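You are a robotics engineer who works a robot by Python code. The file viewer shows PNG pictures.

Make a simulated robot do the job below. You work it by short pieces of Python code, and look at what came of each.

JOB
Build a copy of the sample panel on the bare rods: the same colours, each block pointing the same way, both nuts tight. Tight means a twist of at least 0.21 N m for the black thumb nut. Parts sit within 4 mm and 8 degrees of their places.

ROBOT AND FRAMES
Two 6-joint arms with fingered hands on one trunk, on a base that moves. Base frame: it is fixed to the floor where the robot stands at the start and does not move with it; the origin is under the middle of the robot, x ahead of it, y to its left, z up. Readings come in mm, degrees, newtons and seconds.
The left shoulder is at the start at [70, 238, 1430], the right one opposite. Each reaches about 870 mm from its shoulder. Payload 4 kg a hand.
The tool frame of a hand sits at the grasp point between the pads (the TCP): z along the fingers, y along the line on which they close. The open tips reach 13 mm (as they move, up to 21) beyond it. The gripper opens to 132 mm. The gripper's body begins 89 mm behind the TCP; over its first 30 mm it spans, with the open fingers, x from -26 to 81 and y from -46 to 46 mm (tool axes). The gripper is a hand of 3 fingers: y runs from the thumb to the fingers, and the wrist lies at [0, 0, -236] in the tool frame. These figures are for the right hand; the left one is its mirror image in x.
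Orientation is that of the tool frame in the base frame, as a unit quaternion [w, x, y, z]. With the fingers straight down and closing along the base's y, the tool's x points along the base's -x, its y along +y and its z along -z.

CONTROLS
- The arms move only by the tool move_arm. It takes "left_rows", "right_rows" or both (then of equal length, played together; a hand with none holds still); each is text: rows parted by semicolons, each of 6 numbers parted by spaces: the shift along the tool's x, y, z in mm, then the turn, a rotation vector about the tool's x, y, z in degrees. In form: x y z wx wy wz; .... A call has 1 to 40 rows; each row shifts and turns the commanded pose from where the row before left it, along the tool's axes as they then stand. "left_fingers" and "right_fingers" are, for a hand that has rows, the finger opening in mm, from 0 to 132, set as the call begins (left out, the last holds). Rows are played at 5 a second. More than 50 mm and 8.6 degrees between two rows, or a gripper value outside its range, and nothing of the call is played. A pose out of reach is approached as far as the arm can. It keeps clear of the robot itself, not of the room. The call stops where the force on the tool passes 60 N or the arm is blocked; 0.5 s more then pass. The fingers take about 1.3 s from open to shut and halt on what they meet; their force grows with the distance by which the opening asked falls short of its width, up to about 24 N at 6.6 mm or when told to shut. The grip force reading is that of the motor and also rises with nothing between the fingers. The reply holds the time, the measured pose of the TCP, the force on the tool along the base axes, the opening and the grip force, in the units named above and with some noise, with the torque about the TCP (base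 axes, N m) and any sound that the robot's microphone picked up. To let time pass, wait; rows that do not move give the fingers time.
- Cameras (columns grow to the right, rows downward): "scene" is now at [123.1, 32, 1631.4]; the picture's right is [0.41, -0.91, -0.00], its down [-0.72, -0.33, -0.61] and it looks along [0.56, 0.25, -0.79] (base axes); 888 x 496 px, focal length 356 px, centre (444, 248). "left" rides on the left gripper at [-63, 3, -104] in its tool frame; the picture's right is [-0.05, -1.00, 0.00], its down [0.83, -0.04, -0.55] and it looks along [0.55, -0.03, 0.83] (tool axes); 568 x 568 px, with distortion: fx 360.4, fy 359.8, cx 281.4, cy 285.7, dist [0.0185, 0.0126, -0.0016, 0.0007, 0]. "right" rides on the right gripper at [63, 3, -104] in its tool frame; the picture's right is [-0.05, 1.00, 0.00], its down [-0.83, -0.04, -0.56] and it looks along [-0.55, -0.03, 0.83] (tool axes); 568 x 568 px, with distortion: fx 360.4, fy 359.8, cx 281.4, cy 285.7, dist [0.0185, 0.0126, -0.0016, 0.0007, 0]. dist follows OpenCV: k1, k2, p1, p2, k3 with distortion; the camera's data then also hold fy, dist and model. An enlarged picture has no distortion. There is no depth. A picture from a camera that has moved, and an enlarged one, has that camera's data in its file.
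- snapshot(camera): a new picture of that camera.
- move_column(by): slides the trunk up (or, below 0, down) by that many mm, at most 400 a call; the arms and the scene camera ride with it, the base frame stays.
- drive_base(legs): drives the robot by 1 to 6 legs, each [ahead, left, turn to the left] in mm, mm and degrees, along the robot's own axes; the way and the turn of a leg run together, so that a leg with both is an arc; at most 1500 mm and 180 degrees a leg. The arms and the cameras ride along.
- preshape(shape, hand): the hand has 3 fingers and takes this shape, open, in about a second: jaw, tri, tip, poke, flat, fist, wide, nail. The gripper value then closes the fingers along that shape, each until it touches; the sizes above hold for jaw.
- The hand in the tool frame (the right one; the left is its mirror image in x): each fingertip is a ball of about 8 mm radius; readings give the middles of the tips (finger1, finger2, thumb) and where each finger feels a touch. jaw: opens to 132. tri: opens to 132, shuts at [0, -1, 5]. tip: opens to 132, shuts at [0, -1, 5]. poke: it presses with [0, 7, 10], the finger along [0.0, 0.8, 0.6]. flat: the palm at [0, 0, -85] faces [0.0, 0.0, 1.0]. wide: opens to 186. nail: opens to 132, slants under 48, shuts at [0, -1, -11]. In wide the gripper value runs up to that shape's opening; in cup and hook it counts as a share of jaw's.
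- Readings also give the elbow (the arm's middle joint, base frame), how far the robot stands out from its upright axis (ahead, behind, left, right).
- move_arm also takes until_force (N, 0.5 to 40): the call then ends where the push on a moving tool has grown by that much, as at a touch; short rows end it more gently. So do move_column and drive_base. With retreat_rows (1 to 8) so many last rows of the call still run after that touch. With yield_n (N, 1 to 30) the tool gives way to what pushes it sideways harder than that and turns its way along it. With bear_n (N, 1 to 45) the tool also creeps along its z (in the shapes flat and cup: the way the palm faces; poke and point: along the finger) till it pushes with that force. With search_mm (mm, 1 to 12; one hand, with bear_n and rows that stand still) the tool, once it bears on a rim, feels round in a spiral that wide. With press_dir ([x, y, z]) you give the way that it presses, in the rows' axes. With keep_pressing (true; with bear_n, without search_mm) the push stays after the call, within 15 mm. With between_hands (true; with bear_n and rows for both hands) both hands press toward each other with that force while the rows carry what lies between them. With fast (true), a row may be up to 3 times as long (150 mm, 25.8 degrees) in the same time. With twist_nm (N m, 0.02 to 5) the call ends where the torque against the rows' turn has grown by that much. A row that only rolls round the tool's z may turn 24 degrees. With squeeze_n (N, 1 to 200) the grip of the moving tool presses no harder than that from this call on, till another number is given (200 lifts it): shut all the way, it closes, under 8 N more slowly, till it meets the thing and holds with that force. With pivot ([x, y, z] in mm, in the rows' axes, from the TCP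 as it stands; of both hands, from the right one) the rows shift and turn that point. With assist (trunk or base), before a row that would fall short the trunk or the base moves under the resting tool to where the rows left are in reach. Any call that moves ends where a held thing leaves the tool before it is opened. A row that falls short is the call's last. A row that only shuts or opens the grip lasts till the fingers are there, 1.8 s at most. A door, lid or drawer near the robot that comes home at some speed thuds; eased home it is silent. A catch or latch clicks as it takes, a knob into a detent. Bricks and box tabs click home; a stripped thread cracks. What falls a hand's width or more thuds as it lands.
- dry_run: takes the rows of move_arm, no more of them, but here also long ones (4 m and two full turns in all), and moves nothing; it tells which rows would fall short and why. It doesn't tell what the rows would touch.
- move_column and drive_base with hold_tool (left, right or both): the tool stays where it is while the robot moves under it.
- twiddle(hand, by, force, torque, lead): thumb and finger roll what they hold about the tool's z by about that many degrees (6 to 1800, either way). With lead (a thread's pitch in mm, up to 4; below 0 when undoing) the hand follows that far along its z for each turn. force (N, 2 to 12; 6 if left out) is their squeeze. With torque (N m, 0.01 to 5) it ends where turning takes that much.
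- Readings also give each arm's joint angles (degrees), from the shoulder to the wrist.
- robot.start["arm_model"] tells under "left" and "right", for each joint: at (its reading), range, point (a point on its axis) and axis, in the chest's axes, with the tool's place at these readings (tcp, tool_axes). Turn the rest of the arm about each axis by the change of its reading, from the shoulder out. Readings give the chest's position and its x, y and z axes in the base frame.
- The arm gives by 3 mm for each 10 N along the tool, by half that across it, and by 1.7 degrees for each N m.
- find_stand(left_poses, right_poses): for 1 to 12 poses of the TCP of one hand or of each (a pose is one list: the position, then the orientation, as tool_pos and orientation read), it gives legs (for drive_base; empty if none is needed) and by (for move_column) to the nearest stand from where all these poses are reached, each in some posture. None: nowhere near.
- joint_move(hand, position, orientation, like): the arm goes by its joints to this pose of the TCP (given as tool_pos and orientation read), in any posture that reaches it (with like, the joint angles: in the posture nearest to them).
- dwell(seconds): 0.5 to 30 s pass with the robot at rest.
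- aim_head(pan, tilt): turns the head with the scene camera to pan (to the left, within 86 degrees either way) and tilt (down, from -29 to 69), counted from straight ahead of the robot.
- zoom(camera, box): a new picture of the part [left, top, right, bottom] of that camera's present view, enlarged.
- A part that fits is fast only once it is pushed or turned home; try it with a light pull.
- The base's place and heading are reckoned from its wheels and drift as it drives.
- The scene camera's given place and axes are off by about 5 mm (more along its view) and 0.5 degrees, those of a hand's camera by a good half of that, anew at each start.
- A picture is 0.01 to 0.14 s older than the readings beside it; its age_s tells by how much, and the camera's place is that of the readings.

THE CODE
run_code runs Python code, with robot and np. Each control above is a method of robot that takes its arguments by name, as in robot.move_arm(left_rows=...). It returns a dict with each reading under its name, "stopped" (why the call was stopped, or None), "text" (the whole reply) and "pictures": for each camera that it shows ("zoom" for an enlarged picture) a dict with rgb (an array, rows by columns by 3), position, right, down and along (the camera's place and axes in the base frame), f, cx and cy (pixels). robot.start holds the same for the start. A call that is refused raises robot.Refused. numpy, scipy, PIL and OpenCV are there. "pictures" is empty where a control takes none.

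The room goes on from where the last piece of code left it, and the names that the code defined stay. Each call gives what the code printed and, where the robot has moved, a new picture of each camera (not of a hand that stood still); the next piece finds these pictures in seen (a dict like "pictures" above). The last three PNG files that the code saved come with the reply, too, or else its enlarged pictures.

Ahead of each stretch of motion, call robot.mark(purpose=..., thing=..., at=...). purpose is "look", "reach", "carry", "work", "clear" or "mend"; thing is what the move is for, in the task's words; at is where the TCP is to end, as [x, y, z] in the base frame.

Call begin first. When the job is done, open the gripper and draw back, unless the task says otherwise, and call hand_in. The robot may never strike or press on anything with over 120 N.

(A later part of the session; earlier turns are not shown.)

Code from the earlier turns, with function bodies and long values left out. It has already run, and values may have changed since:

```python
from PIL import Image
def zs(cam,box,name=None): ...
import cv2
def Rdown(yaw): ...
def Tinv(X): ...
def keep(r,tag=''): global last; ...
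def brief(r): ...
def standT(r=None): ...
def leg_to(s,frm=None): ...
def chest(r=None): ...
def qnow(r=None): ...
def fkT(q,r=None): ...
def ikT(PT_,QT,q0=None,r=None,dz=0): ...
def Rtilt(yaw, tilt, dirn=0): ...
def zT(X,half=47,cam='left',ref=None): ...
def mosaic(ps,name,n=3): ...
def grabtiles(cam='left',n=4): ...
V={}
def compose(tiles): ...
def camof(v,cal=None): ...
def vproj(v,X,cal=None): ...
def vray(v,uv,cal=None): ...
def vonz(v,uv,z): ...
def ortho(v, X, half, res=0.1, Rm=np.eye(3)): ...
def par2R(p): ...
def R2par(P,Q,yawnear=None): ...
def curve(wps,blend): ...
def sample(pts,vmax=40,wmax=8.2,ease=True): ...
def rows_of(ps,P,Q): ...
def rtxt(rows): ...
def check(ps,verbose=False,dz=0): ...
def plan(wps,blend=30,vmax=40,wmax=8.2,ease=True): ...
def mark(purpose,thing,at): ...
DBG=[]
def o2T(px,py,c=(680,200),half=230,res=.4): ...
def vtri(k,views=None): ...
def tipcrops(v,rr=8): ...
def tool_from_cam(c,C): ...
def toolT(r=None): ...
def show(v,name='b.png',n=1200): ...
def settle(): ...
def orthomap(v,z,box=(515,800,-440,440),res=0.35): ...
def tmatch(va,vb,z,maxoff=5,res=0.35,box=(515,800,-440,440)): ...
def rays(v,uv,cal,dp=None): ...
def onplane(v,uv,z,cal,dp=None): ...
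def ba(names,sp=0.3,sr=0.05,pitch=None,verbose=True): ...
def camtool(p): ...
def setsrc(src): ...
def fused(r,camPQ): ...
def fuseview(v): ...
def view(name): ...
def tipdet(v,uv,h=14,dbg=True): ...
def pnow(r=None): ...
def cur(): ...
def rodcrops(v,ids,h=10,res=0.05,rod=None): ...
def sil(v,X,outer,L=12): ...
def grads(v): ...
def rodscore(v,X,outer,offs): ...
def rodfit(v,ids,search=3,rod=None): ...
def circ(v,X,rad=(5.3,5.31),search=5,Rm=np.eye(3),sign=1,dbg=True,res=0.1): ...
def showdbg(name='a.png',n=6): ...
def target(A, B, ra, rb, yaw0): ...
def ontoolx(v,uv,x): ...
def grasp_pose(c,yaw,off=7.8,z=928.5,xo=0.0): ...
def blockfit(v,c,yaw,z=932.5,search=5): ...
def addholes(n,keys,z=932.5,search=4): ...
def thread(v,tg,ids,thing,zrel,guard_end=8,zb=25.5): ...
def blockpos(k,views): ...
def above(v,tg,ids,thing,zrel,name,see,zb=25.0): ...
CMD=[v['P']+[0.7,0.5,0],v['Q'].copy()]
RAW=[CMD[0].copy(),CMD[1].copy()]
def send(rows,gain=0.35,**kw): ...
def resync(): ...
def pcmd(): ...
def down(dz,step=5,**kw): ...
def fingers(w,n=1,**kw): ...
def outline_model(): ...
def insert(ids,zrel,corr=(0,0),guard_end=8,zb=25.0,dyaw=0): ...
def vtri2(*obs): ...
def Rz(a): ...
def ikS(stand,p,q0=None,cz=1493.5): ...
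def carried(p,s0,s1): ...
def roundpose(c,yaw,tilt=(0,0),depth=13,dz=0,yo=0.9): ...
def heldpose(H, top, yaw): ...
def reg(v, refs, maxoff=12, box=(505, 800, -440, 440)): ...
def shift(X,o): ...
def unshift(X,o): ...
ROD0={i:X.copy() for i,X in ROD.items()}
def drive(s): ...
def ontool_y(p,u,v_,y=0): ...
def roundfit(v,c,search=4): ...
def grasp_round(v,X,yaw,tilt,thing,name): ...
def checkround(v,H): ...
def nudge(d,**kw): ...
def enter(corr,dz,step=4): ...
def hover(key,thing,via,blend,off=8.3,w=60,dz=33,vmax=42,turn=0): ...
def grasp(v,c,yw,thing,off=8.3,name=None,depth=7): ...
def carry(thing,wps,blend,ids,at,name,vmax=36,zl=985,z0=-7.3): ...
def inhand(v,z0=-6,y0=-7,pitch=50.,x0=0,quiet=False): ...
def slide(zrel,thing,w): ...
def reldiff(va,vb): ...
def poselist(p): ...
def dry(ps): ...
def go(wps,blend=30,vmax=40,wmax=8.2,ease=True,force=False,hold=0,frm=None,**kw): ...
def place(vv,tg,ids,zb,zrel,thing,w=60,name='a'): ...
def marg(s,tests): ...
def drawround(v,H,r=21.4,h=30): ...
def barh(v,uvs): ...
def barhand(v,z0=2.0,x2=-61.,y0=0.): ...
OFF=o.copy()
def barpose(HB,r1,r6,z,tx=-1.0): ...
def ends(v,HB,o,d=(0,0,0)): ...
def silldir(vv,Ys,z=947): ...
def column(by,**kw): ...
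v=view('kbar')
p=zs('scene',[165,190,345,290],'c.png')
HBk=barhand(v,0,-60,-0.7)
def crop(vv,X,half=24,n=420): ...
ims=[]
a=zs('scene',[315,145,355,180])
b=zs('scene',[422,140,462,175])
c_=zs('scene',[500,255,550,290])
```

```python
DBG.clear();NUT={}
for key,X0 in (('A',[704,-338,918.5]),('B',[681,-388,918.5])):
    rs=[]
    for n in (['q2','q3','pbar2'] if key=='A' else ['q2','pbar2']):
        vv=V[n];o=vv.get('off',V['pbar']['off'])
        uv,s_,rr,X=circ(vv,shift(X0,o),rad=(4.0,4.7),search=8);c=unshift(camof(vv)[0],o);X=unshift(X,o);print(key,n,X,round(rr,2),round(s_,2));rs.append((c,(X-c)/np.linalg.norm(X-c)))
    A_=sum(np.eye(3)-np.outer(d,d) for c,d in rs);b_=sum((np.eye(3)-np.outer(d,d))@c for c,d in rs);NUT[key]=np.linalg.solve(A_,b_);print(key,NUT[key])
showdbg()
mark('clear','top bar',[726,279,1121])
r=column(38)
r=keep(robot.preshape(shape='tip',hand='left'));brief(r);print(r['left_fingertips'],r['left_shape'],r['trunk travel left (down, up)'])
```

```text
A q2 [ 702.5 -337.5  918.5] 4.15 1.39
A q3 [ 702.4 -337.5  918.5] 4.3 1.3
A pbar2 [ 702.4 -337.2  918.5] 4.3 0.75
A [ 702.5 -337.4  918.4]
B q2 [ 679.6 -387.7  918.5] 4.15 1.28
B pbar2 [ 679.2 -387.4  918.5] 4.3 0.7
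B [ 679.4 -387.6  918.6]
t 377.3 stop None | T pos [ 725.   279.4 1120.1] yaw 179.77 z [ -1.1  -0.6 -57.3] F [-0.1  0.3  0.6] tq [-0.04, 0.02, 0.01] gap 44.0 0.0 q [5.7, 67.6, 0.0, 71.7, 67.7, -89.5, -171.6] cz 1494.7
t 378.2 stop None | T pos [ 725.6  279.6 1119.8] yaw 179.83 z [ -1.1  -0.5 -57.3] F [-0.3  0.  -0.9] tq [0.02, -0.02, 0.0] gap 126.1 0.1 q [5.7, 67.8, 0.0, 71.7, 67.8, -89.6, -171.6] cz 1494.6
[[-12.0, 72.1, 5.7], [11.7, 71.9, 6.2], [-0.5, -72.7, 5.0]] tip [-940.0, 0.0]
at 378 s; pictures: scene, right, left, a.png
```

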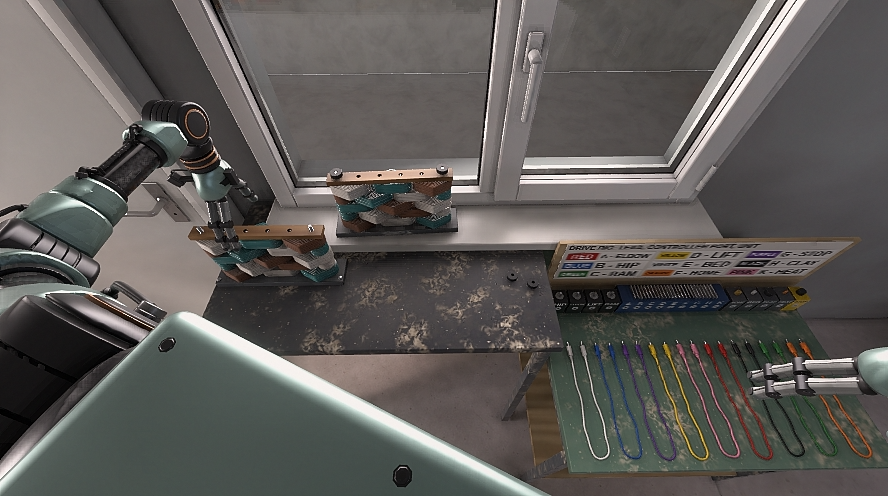

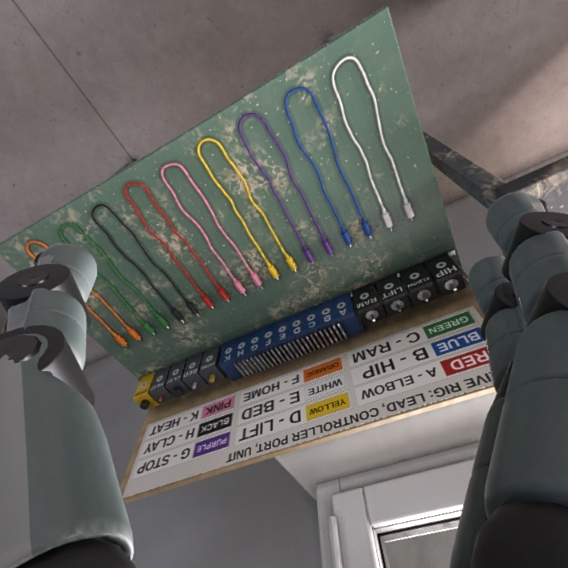

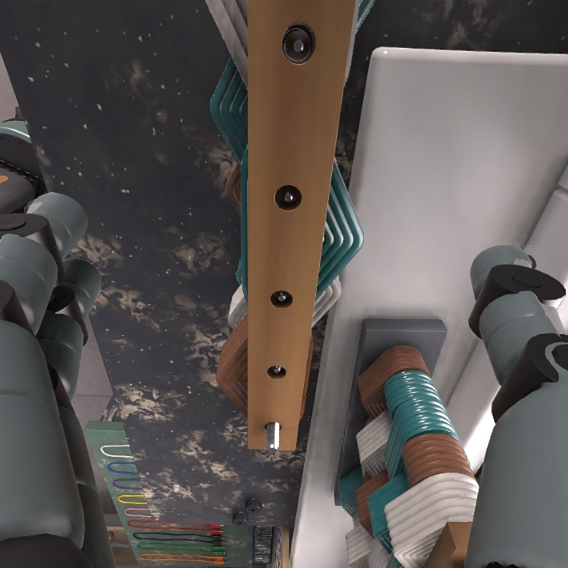

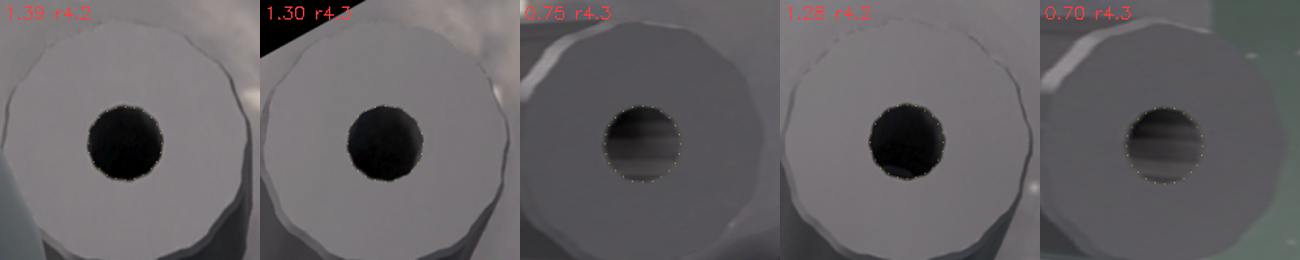

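```python
vk=view('kbar2');vk['off']=OFF.copy()
s0=standT();SC3=np.array([s0[0],s0[1],-53.])
for p in ([676,-330,985,284],[702.5,-337.4,945,315],[702.5,-337.4,918,315],[679.4,-387.6,918,315]): print(p,np.round(ikS(SC3,p)[0]).tolist())
pa=carried([676,-330,985,284,0,0],SC3,s0);print(pa)
p=pcmd()
mark('reach','black thumb nut',[702.5,-337.4,918])
r=go([[716,85,1124,245,0,0],list(pa)],blend=50,vmax=30,left_fingers=42)
print(r['left_fingertips'])
if not r['stopped']:
    r=drive(SC3)
    v=view('q4');OFF=reg(v,['far1','q1','q2','q3'],12);v['off']=OFF.copy();ROD={i:shift(X,OFF) for i,X in ROD0.items()}
    DBG.clear();X=circ(v,shift(NUT['A'],OFF),rad=(4.2,4.21),search=6)[3];print(X,shift(NUT['A'],OFF));showdbg()
    show(v,'b.png',1100)
```

```text
[676, -330, 985, 284] [18.0, 16.0, 78.0, 15.0, -97.0, -26.0]
[702.5, -337.4, 945, 315] [24.0, 15.0, 63.0, 14.0, -88.0, 1.0]
[702.5, -337.4, 918, 315] [25.0, 14.0, 57.0, 13.0, -82.0, 0.0]
[679.4, -387.6, 918, 315] [30.0, 8.0, 50.0, 7.0, -81.0, 3.0]
[700.5 -36.6 985.  311.3   0.    0. ]
margins [72.1 38.6 53.7 97.3  6.9  6.8] rows 18 
   meas-cmd [ 1.9  0.7 -1.3] raw [ 2.5  1.4 -1.4] rot [-0.07, 0.01, 0.16]
t 382.8 stop None | T pos [702.3 -36.1 983.3] yaw -48.52 z [ -0.1  -0.1 -57.3] F [-0.  -1.3  0. ] tq [0.0, -0.01, 0.03] gap 42.6 0.1 q [19.5, 16.0, 0.0, 76.5, 15.3, -96.4, -26.7] cz 1493.2
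[[-11.8, 28.7, 4.9], [12.2, 29.1, 5.3], [-0.1, -30.4, 4.6]]
leg [  0.    0.  -27.3]
t 384.9 stop None | T pos [ 678.1 -330.3  982.6] yaw -75.73 z [  0.    0.  -57.3] F [0.2 0.2 1.3] tq [-0.02, 0.0, 0.0] gap 42.6 0.0 q [19.5, 16.0, 0.0, 76.5, 15.2, -96.4, -26.7] cz 1494.3
stand [  81.1 -135.1  -52.8]
reg [1.92, 0.06, -0.15] n 45 of 63 sd [0.3 0.2] at [ 688.5 -297.8]
[ 703.1 -337.4  918.4] [ 702.8 -337.3  918.4]
at 385 s; pictures: scene, right, left, a.png, b.png
```

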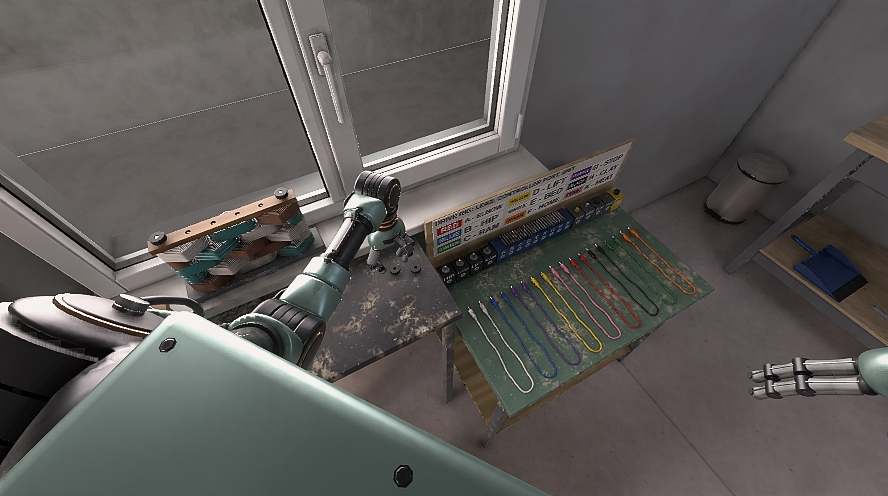

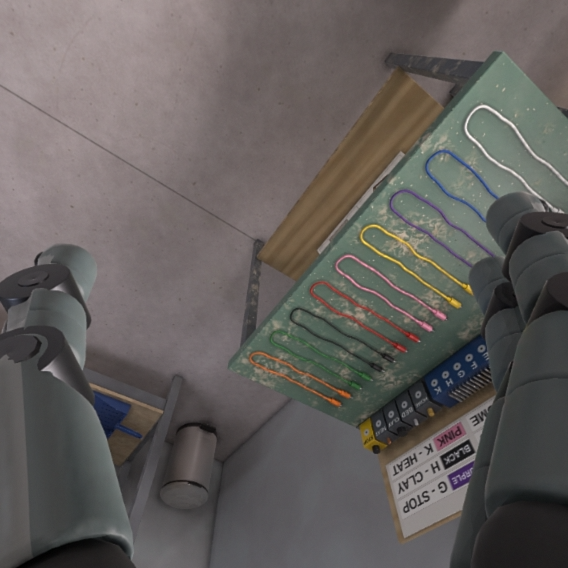

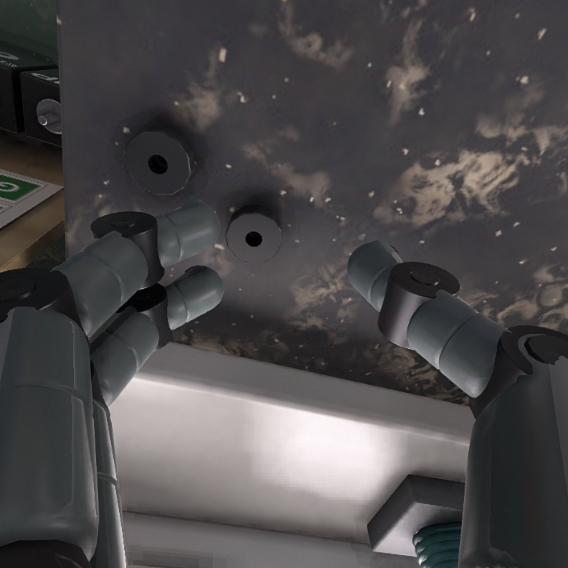

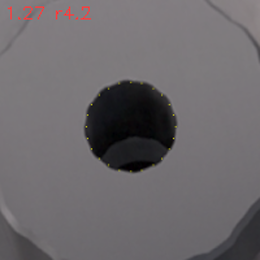

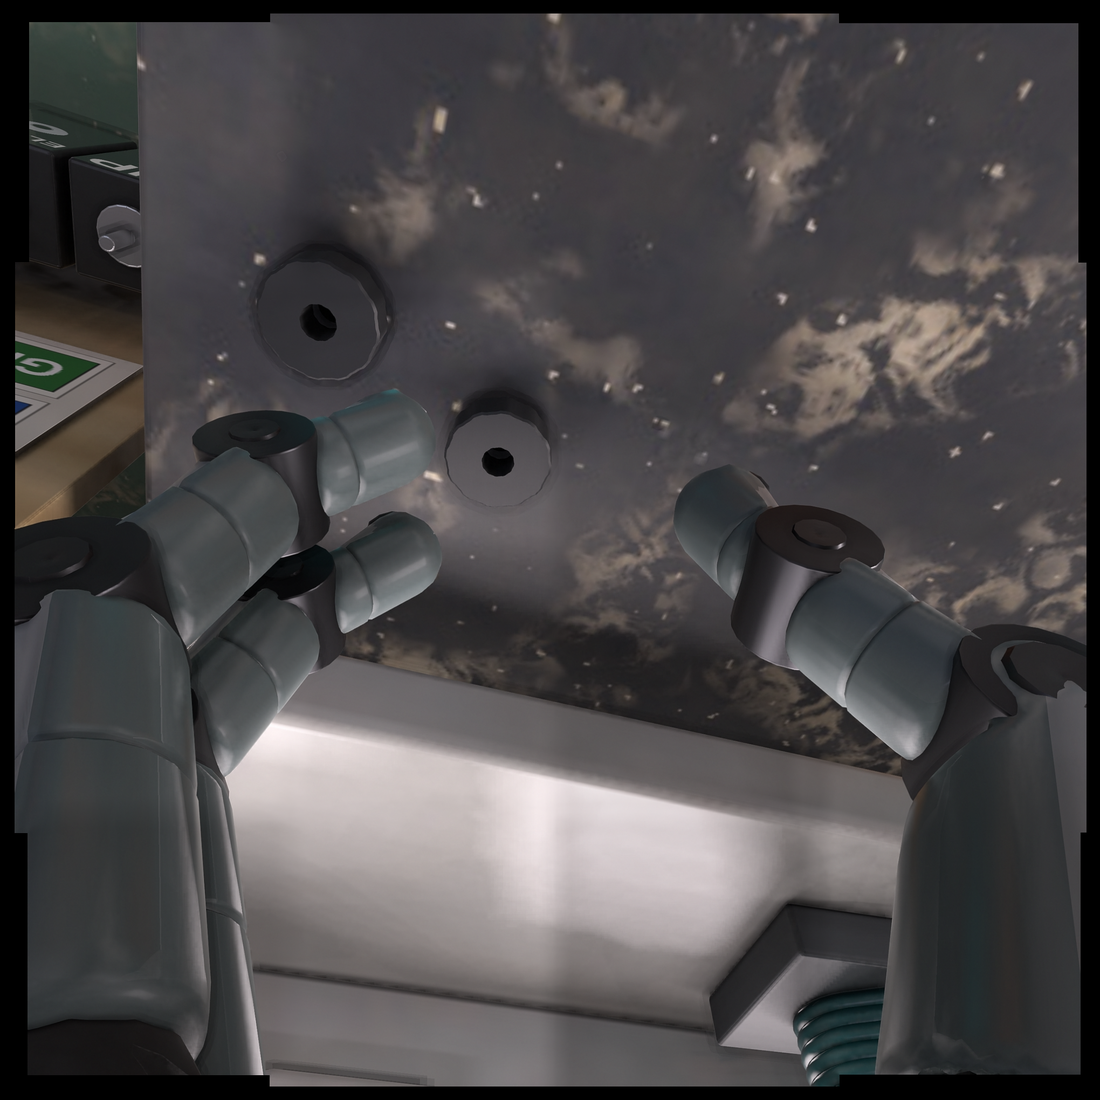

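```python
NA=X.copy();YN=315.
def nutpose(c,yaw,z,yo=1.2): 
    P=np.array([c[0],c[1],0])-Rdown(yaw)[:,1]*yo;return [P[0],P[1],z,yaw,0,0]
mark('reach','black thumb nut',nutpose(NA,YN,918))
r=go([nutpose(NA,YN,940)],vmax=18)
v=view('pNA');DBG.clear();X=circ(v,NA,rad=(4.2,4.21),search=5)[3];print(X,NA,v['Q'].T@(X-v['P']));NA=X
CMD[0]=CMD[0]+0.3*(v['P']-CMD[0])
r=go([nutpose(NA,YN,918.4)],vmax=9,until_force=3.5)
v=view('pNA2');X=circ(v,NA,rad=(4.2,4.21),search=5)[3];print(X,NA,v['Q'].T@(X-v['P']));showdbg()
```

```text
margins [ 86.4  38.   57.7 149.4  19.9 149. ] rows 5 
   meas-cmd [ 0.3 -0.5 -0.6] raw [ 1.8 -0.1 -1.2] rot [0.1, 0.12, -0.0]
t 386.4 stop None | T pos [ 701.7 -337.6  939.3] yaw -45.02 z [ -0.2   0.1 -57.3] F [ 0.5 -0.4  0.7] tq [0.03, 0.0, -0.04] gap 42.6 0.0 q [25.2, 15.2, 0.0, 60.0, 13.8, -86.1, 0.1] cz 1493.4
[ 702.1 -338.3  918.4] [ 703.1 -337.4  918.4] [-1.2  0.7 20.9]
margins [ 91.7  37.4  52.2 150.4  29.8 171.2] rows 4 
   meas-cmd [ 0.3  0.8 -1.2] raw [ 1.8  1.  -2.2] rot [0.19, 0.06, -0.15]
t 387.8 stop None | T pos [ 700.6 -336.6  916.8] yaw -45.12 z [ -0.    0.2 -57.3] F [ 0.1 -0.1  0.7] tq [-0.04, 0.0, 0.02] gap 42.6 0.1 q [26.1, 14.4, 0.0, 54.6, 13.0, -81.8, -0.8] cz 1493.4
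[ 701.9 -337.8  918.4] [ 702.1 -338.3  918.4] [-0.6  1.1 -1.3]
at 388 s; pictures: scene, left, a.png
```

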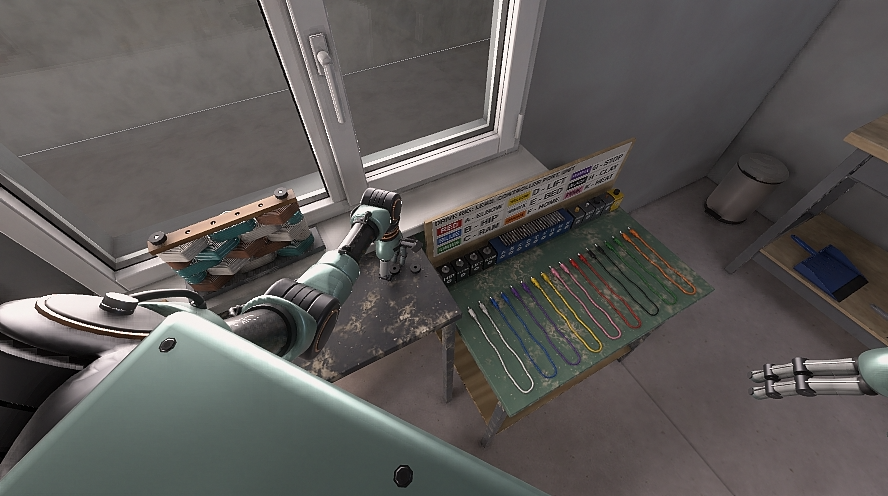

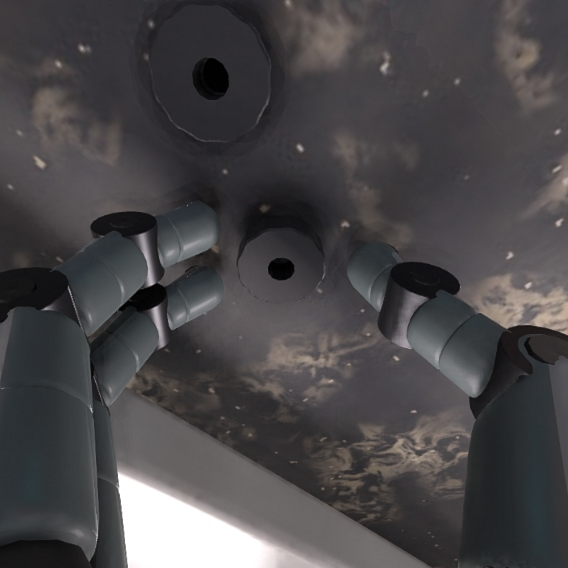

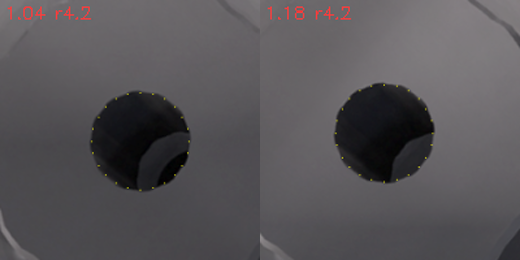

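```python
r=fingers(14,1,squeeze_n=11)
v=view('gNA');DBG.clear();X=circ(v,X,rad=(4.2,4.21),search=4)[3];HN=v['Q'].T@(X-v['P']);print(X,HN,r['left_fingertips'],R2par(v['P'],v['Q']))
def nutcrop(vv,H,half=26):
    Rm=vv['Q']@np.diag([1,-1,-1.]);im=ortho(vv,vv['P']+vv['Q']@H,half,0.08,Rm);return (255*(im/255.)**0.55).astype(np.uint8)
Image.fromarray(nutcrop(v,HN)).save('b.png');showdbg()
s0=standT();SD2=np.array([s0[0],s0[1],-25.])
via=[705,139,1124,450,0,0];pa=carried(via,SD2,s0);print(pa,np.round(ikS(s0,pa)[0]))
for p in ([726,139,1113,450],[726,139,1113,185],[726,139,1098,185],[728,389,1122,470],[728,389,1098,200],[708,370,1122,470]): print(p,np.round(ikS(SD2,p)[0]).tolist(),round(ikS(SD2,p)[1],1))
```

```text
meas-cmd [ 0.   0.5 -0.6] raw [ 1.7  0.9 -2. ] rot [0.04, 0.03, -0.1]
t 389.1 stop None | T pos [ 700.4 -336.5  916.9] yaw -45.18 z [ -0.    0.1 -57.3] F [ 1.  -0.1 -0.3] tq [-0.02, -0.01, 0.01] gap 22.2 10.4 q [26.1, 14.4, 0.0, 54.7, 13.1, -81.8, -0.7] cz 1493.4
   !! left_touch: [[-8.7, 13.4, 4.8], [7.4, 14.5, 5.4], [0.6, -12.0, 3.9]]
[ 702.8 -337.8  918.4] [ 0.2  1.8 -1.1] [[-11.8, 17.8, 4.8], [12.5, 18.7, 4.4], [-0.2, -17.7, 3.6]] [ 701.4 -336.7  917.4  314.8   -0.1    0.1]
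[ 760.8 -183.7 1124.   422.2    0.     0. ] [  10.   53.   92.   54. -102.  117.]
[726, 139, 1113, 450] [16.0, 49.0, 86.0, 48.0, -103.0, 112.0] 0.0
[726, 139, 1113, 185] [16.0, 49.0, 86.0, 48.0, -103.0, -153.0] 0.0
[726, 139, 1098, 185] [15.0, 47.0, 85.0, 47.0, -101.0, -154.0] 0.0
[728, 389, 1122, 470] [13.0, 69.0, 51.0, 65.0, -87.0, 99.0] 0.0
[728, 389, 1098, 200] [15.0, 66.0, 47.0, 62.0, -85.0, -173.0] 0.0
[708, 370, 1122, 470] [-7.0, 78.0, 63.0, 83.0, -78.0, 108.0] 0.0
at 389 s; pictures: scene, left, b.png, a.png
```

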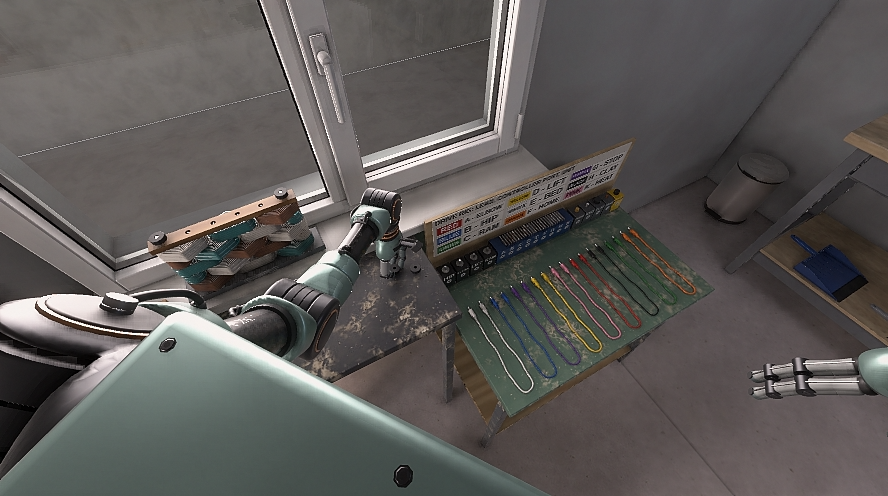

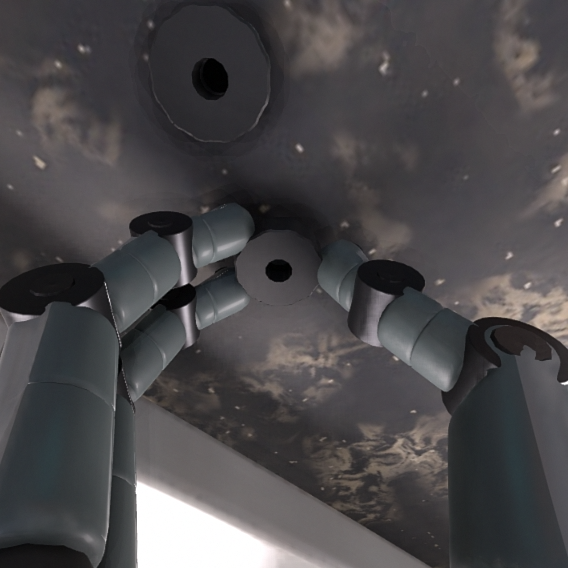

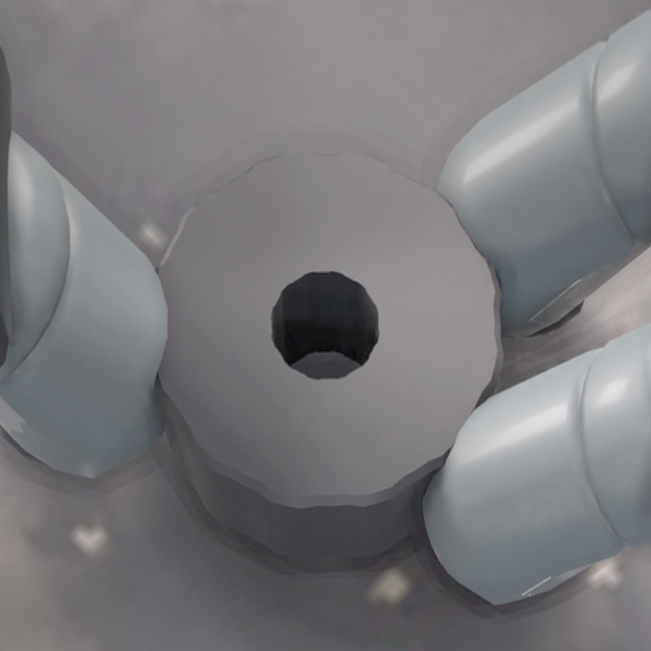

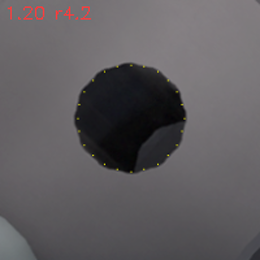

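```python
via=[696,135,1125,445,0,0];pa=carried(via,SD2,standT());print(pa);p=pcmd()
mark('carry','black thumb nut',[726,139,1113])
r=go([[p[0],p[1],965,p[3]+14,0,0],list(pa)],blend=25,vmax=26)
if not r['stopped']:
    r=drive(SD2)
    v=view('hNA');OFF=reg(v,['v1','v2','v3','a3','h5'],14);v['off']=OFF.copy();ROD={i:shift(X,OFF) for i,X in ROD0.items()}
    DBG.clear();rf=rodfit(v,[6]);X=circ(v,rf[6],rad=(2.7,3.1),search=2,sign=0)[3];print(X)
    Xn=circ(v,v['P']+v['Q']@HN,rad=(4.2,4.21),search=4,Rm=v['Q']@np.diag([1,-1,-1.]))[3];print('nut in hand',v['Q'].T@(Xn-v['P']),R2par(v['P'],v['Q']))
    showdbg();show(v,'b.png',1100);Image.fromarray(nutcrop(v,HN)).save('c.png')
```

```text
[ 751.  -183.  1125.   417.2    0.     0. ]
margins [ 76.3  37.8  50.3 110.1  11.   59.1] rows 14 
   meas-cmd [-0.2  1.3 -2.8] raw [ 1.9  1.1 -3.8] rot [-0.02, 0.17, -0.0]
t 392.4 stop None | T pos [ 750.  -182.3 1121.9] yaw 57.09 z [ -0.2  -0.1 -57.3] F [-0.1 -0.8  0.2] tq [0.02, -0.02, 0.0] gap 21.8 11.2 q [9.4, 53.6, 0.0, 94.2, 54.4, -101.8, 113.4] cz 1493.9
   !! left_touch: [[-9.2, 13.2, 5.0], [7.1, 15.7, 5.3], [1.1, -12.2, 4.3]]
leg [ 0.   0.  27.8]
t 394.0 stop None | T pos [ 698.4  137.3 1121.7] yaw 84.78 z [ -0.2  -0.3 -57.3] F [-0.3  0.2  0.3] tq [-0.03, -0.02, 0.01] gap 21.8 11.1 q [9.4, 53.8, 0.0, 94.1, 54.6, -101.7, 113.3] cz 1494.7
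stand [  82.2 -131.9  -25.2]
   !! left_touch: [[-9.3, 13.2, 4.4], [6.4, 14.7, 5.4], [1.2, -12.5, 3.1]]
reg [2.34, -3.48, -0.39] n 260 of 269 sd [0.4 0.3] at [661.3   4.3]
rod 6 [ 725.6  141.1 1098.3] d [0.15, 0.6] score 0.49
[ 725.7  141.1 1098.3]
nut in hand [-0.1  1.8 -1.1] [ 698.5  137.7 1122.2  444.8   -0.2   -0.2]
at 394 s; pictures: scene, right, left, a.png, b.png, c.png
```

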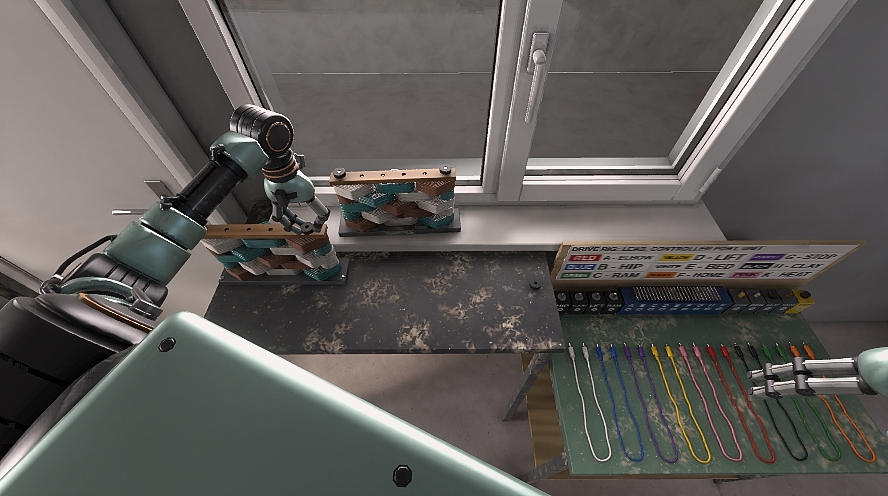

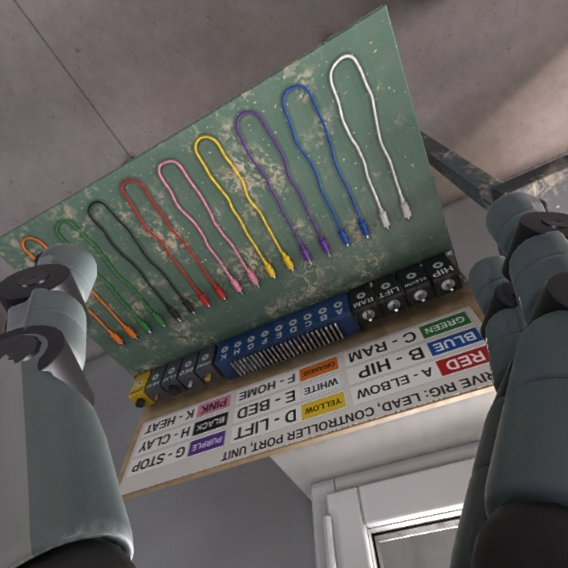

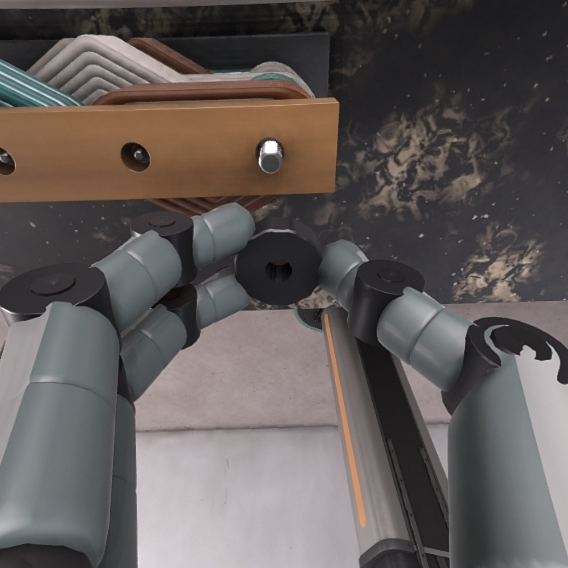

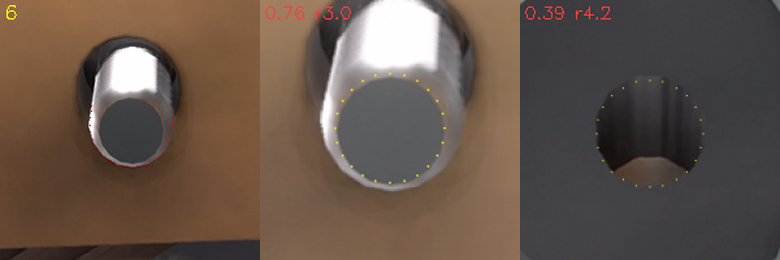

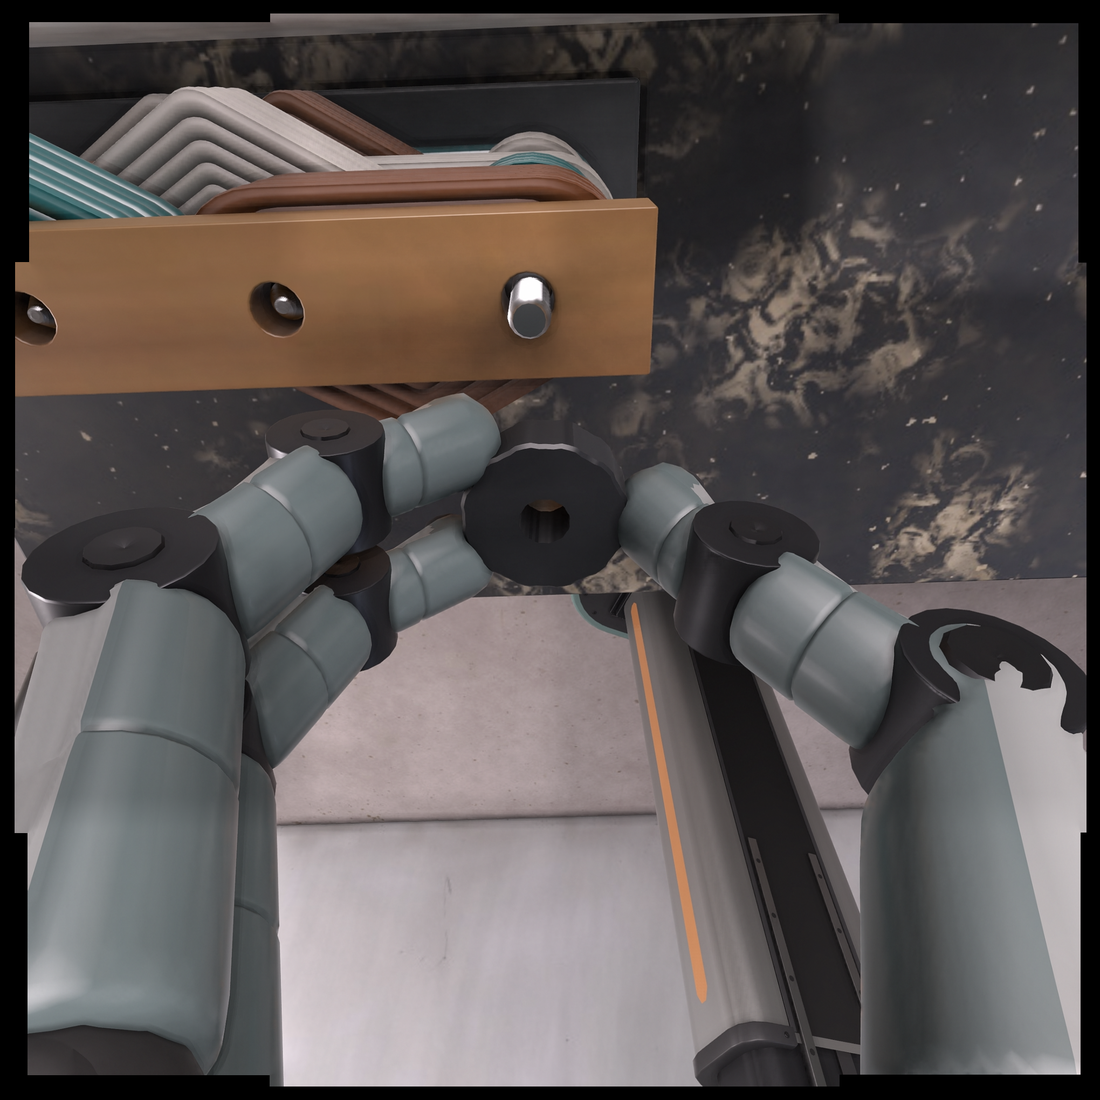

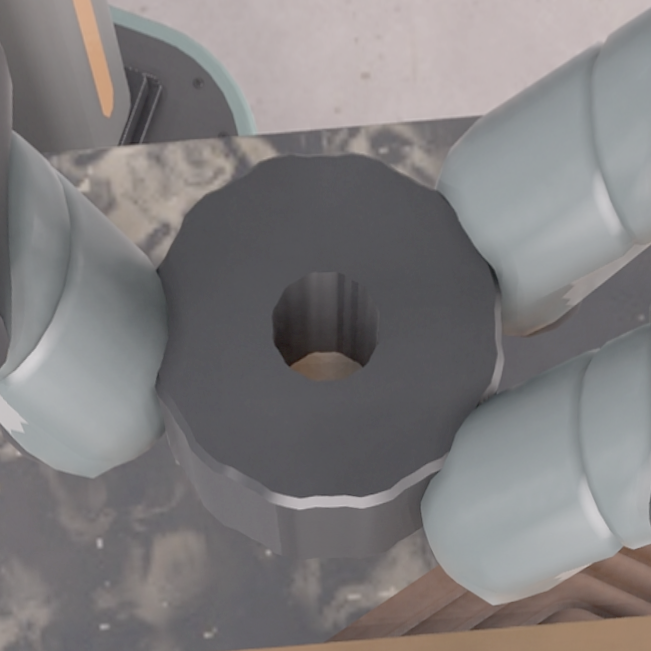

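```python
R6=X.copy();ZBAR=1082.5
def edge(vv,P0,d,n_,half=4,along=4):
    # position of a bar edge along direction d, near P0 (on the bar's top plane); n_ runs along the edge
    t=np.arange(-half,half,0.04);s=np.linspace(-along,along,15)
    pts=(np.array(P0,float)+t[:,None,None]*np.array(d,float)+s[None,:,None]*np.array(n_,float)).reshape(-1,3)
    uv=vproj(vv,pts).astype(np.float32).reshape(len(t),len(s),2)
    g=cv2.remap(vv['rgb'].astype(np.float32),uv[...,0],uv[...,1],cv2.INTER_LINEAR).mean(1)
    f=g[:,0]-g[:,2];gr=np.convolve(np.gradient(f),np.hanning(11),'same');gr[:8]=0;gr[-8:]=0
    k=np.argmin(gr);return float(np.array(P0)@np.array(d)+t[k]),round(float(gr[k]),1)
def corner6(vv,R):
    a=edge(vv,[R[0]+16,R[1]-14,ZBAR],[1,0,0],[0,1,0]);b=edge(vv,[R[0]+12,R[1]-24,ZBAR],[0,-1,0],[1,0,0],along=2.5)
    print('edges',a,b);return np.array([a[0],-b[0],0])
c0=corner6(v,R6);print(c0-R6)
HNc=np.array([0.05,1.8,15.2])
yw=pcmd()[3];yw=450.;tgt=R6-Rdown(yw)@HNc+[0,0,3.5];print(tgt)
CMD[0]=CMD[0]+0.3*(v['P']-CMD[0])
mark('carry','black thumb nut',tgt-[0,0,4])
r=go([[tgt[0],tgt[1],tgt[2]+4,yw,0,0],[tgt[0],tgt[1],tgt[2],yw,0,0]],blend=3,vmax=12)
v2=view('aNA');c1=corner6(v2,R6);Rn=R6+(c1-c0);print('frame change',c1-c0,reldiff(v,v2))
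W=v2['P']+v2['Q']@HNc;print('nut bottom minus rod tip',W-Rn,R2par(v2['P'],v2['Q']))
show(v2,'b.png',1100);p=zs('scene',[285,195,345,245],'c.png')
```

```text
edges (742.5667116702471, -19.2) (-116.51978276409749, -37.6)
[   16.8   -24.6 -1098.3]
[ 725.8  139.3 1117. ]
margins [ 77.4  71.1  51.8 111.3  10.8  59.3] rows 4 
   meas-cmd [-0.9 -2.8 -2. ] raw [ 0.6 -1.3 -4.7] rot [0.31, 0.21, -0.07]
t 395.9 stop None | T pos [ 725.4  135.5 1114.7] yaw 89.88 z [ -0.2   0.3 -57.3] F [ 0.5 -0.3  0.5] tq [0.0, -0.02, 0.03] gap 21.8 10.9 q [16.3, 48.0, 0.0, 86.3, 47.0, -104.0, 112.1] cz 1494.3
   !! left_touch: [[-8.8, 12.8, 5.8], [7.3, 15.0, 4.3], [0.4, -11.6, 4.2]]
edges (744.526711670247, -15.6) (-115.59978276409748, -36.0)
texture 76 [-0.4 -0.6] [0.2 0.2]
frame change [ 2.  -0.9  0. ] [-0.4 -0.6]
nut bottom minus rod tip [-2.9 -1.8  1.6] [ 724.8  136.6 1115.   449.9   -0.2    0.3]
at 396 s; pictures: scene, left, b.png, c.png
```

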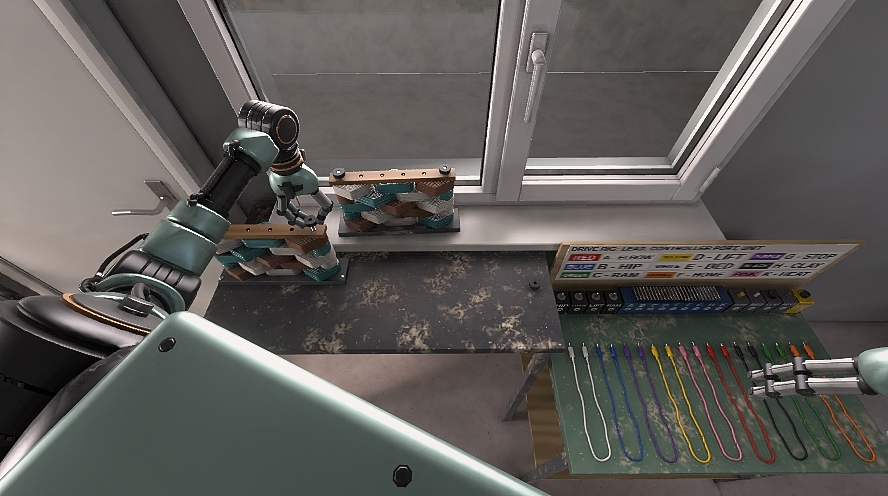

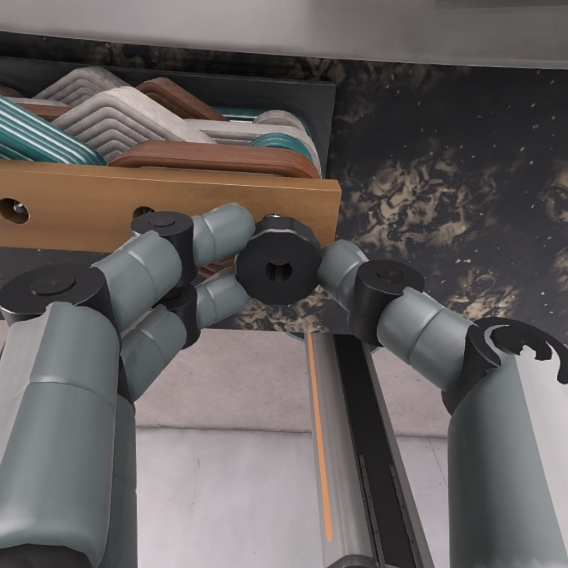

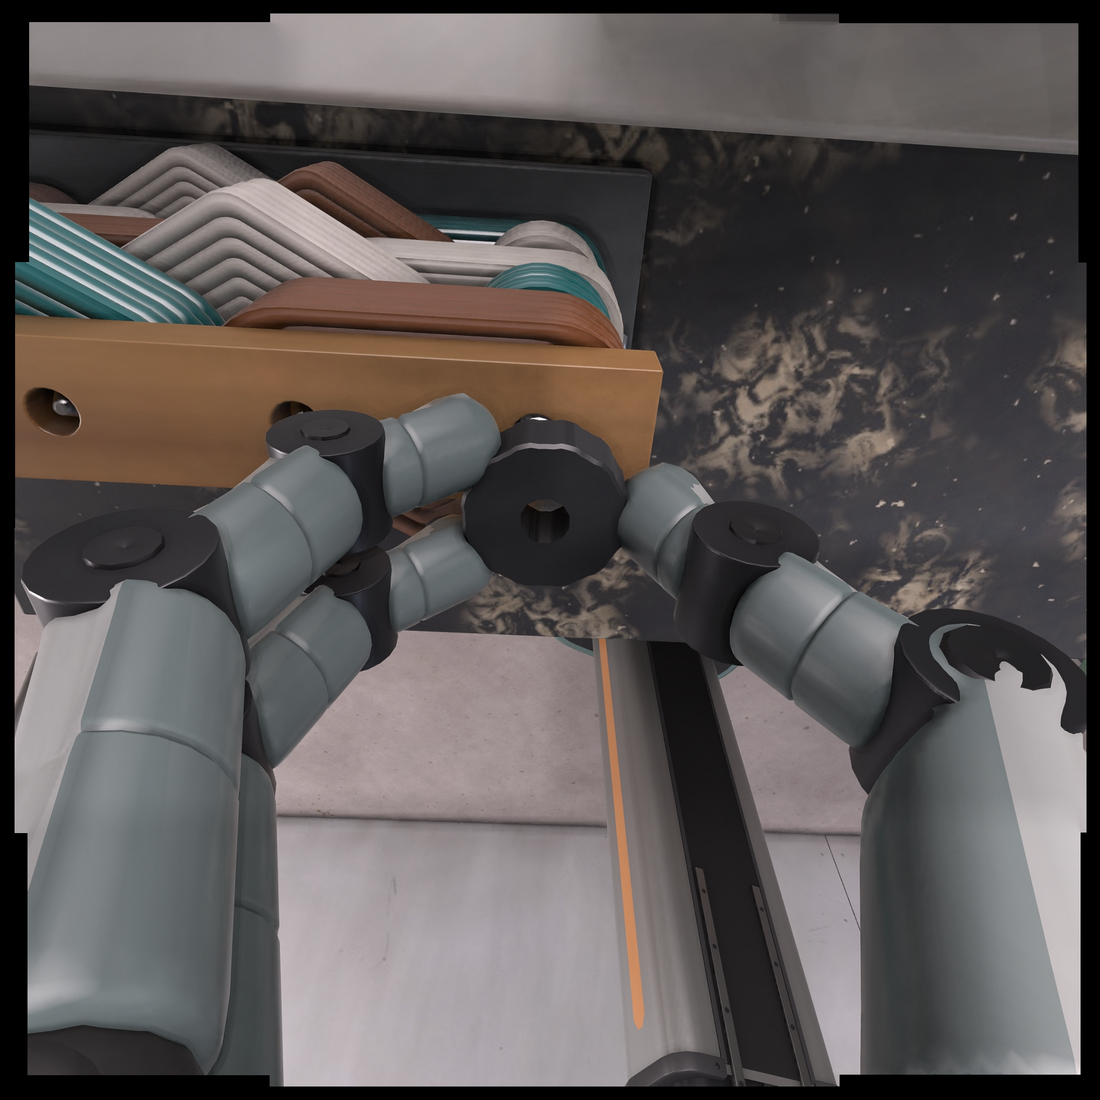

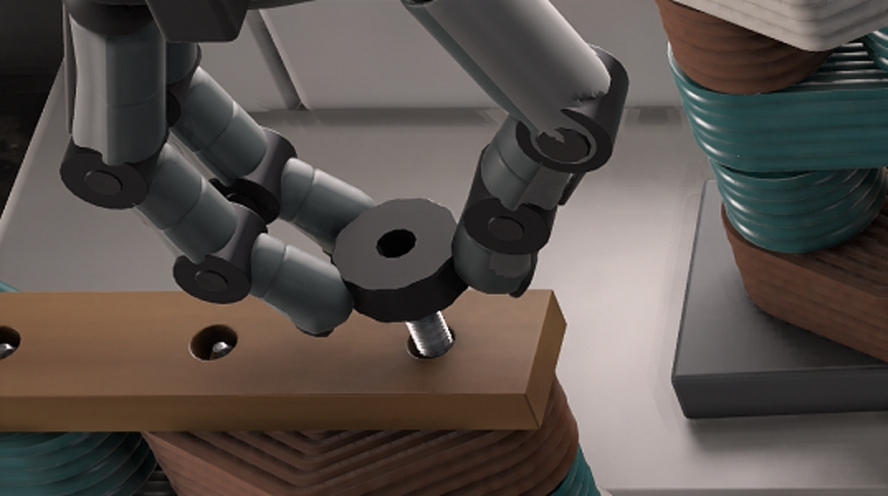

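```python
DBG.clear()
def hole4(vv,R): return circ(vv,[R[0]+0.8,R[1]+100,ZBAR],rad=(5.15,5.16),search=3)[3]
def backtop(vv,R):
    x=edge(vv,[R[0]+18,R[1]-14,ZBAR],[1,0,0],[0,1,0],half=5)[0];c=camof(vv)[0];return x+(x-c[0])*13/(c[2]-ZBAR)
def ref6(vv,R):
    return np.array([backtop(vv,R),-edge(vv,[R[0]+12,R[1]-24,ZBAR],[0,-1,0],[1,0,0],along=2.5)[0],0])
f0=ref6(v,R6);f1=ref6(v2,R6);print(f0-R6,f1-f0,hole4(v2,R6)-R6,circ(v,[R6[0]+0.4,R6[1]+50,ZBAR],rad=(5.15,5.16),search=3)[3]-R6)
e=W-(R6+f1-f0);print(e)
r=nudge([-e[0],-e[1],0.2])
v3=view('aNA2');f2=ref6(v3,R6);W=v3['P']+v3['Q']@HNc;e=W-(R6+f2-f0);print(f2-f0,e,R2par(v3['P'],v3['Q']))
p=zs('scene',[285,195,345,245],'c.png');showdbg()
```

```text
[   15.3   -24.6 -1098.3] [-0.5 -0.9  0. ] [  0.   99.5 -15.8] [ -0.1  50.7 -15.8]
[-0.5 -1.8  1.6]
   meas-cmd [-1.5 -1.4 -0.4] raw [-0.3 -0.9 -3.7] rot [0.14, 0.12, -0.02]
t 396.4 stop None | T pos [ 724.7  137.8 1116. ] yaw 89.88 z [ -0.2   0.2 -57.3] F [-0.4  0.5  0.6] tq [0.0, 0.02, 0.0] gap 21.8 11.0 q [16.3, 48.3, 0.0, 86.2, 47.3, -103.9, 112.0] cz 1494.3
   !! left_touch: [[-9.7, 13.5, 5.0], [6.8, 14.6, 5.3], [0.9, -12.5, 4.5]]
[-1.2 -0.6  0. ] [-0.1  0.1  2.7] [ 724.5  138.7 1116.2  450.    -0.2    0.2]
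at 396 s; pictures: scene, c.png, a.png
```

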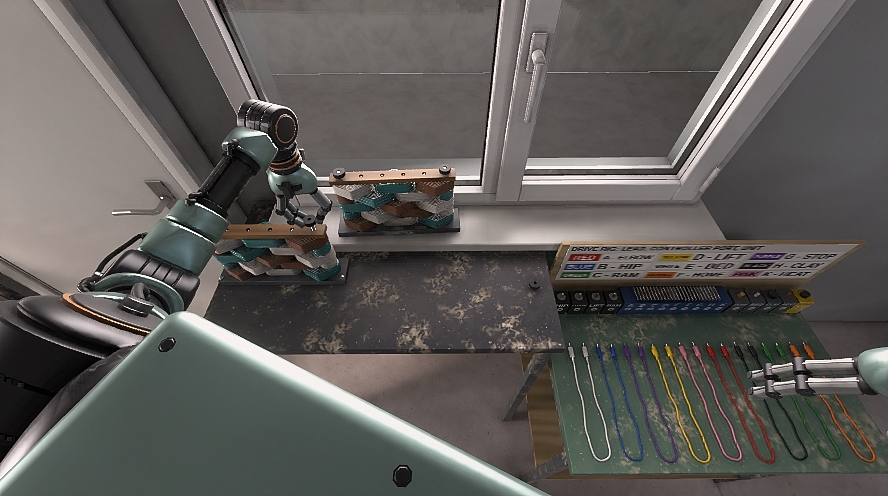

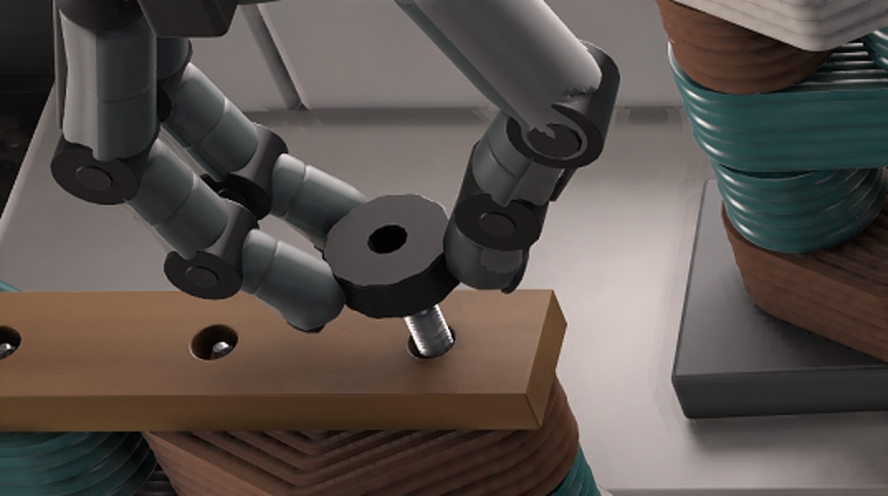

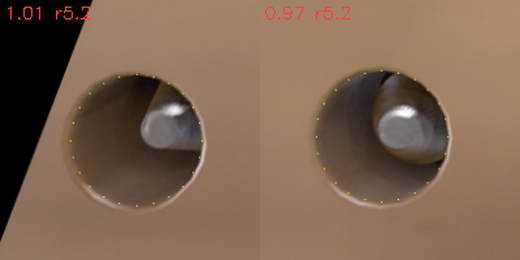

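```python
mark('carry','black thumb nut',[724.5,138.7,1111])
r=down(9,step=1.0,until_force=3)
print(r['text'][:420])
v4=view('aNA3');f3=ref6(v4,R6);DBG.clear()
Xn=circ(v4,v4['P']+v4['Q']@HN,rad=(4.2,4.21),search=3,Rm=v4['Q']@np.diag([1,-1,-1.]))[3];print('nut in hand',v4['Q'].T@(Xn-v4['P']))
W=v4['P']+v4['Q']@HNc;print(W-(R6+f3-f0),R2par(v4['P'],v4['Q']))
p=zs('scene',[285,195,345,245],'c.png');Image.fromarray(nutcrop(v4,HN)).save('b.png');showdbg()
```

```text
meas-cmd [-2.3 -2.3  0.4] raw [-1.2 -1.8 -3. ] rot [0.14, 0.06, 0.01]
t 399.0 stop None | T pos [ 723.4  137.1 1106.8] yaw 89.88 z [ -0.1   0.2 -57.3] F [1.5 0.4 1.5] tq [-0.02, 0.0, 0.02] gap 21.8 11.1 q [15.6, 47.8, 0.0, 85.9, 46.8, -102.9, 111.8] cz 1494.3
   !! left_touch: [[-8.9, 13.1, 5.0], [7.3, 15.1, 5.3], [1.3, -12.4, 4.2]]
time: 399.0
left_tool_pos: [634.9, 372.9, 1106.8]
left_orientation: [-0.001, -0.17, 0.985, 0.002]
left_ft_force: [1.3, 0.9, 1.5]
left_torque: [-0.02, 0.0, 0.02]
left_finger_gap: 21.8
left_grip_force: 11.1
left_shape: tip
left_fingertips: [[-11.8, 17.8, 4.8], [12.5, 18.7, 4.4], [0.2, -18.1, 3.2]]
left_touch: [[-8.9, 13.1, 5.0], [7.3, 15.1, 5.3], [1.3, -12.4, 4.2]]
left_joint angles: [15.6, 47.8, 0.0, 85.9, 46.8, -102.
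nut in hand [-0.1  1.8 -1.1]
[-1.   0.1 -5.6] [ 723.6  137.8 1107.9  450.    -0.1    0.2]
at 399 s; pictures: scene, left, c.png, b.png, a.png
```

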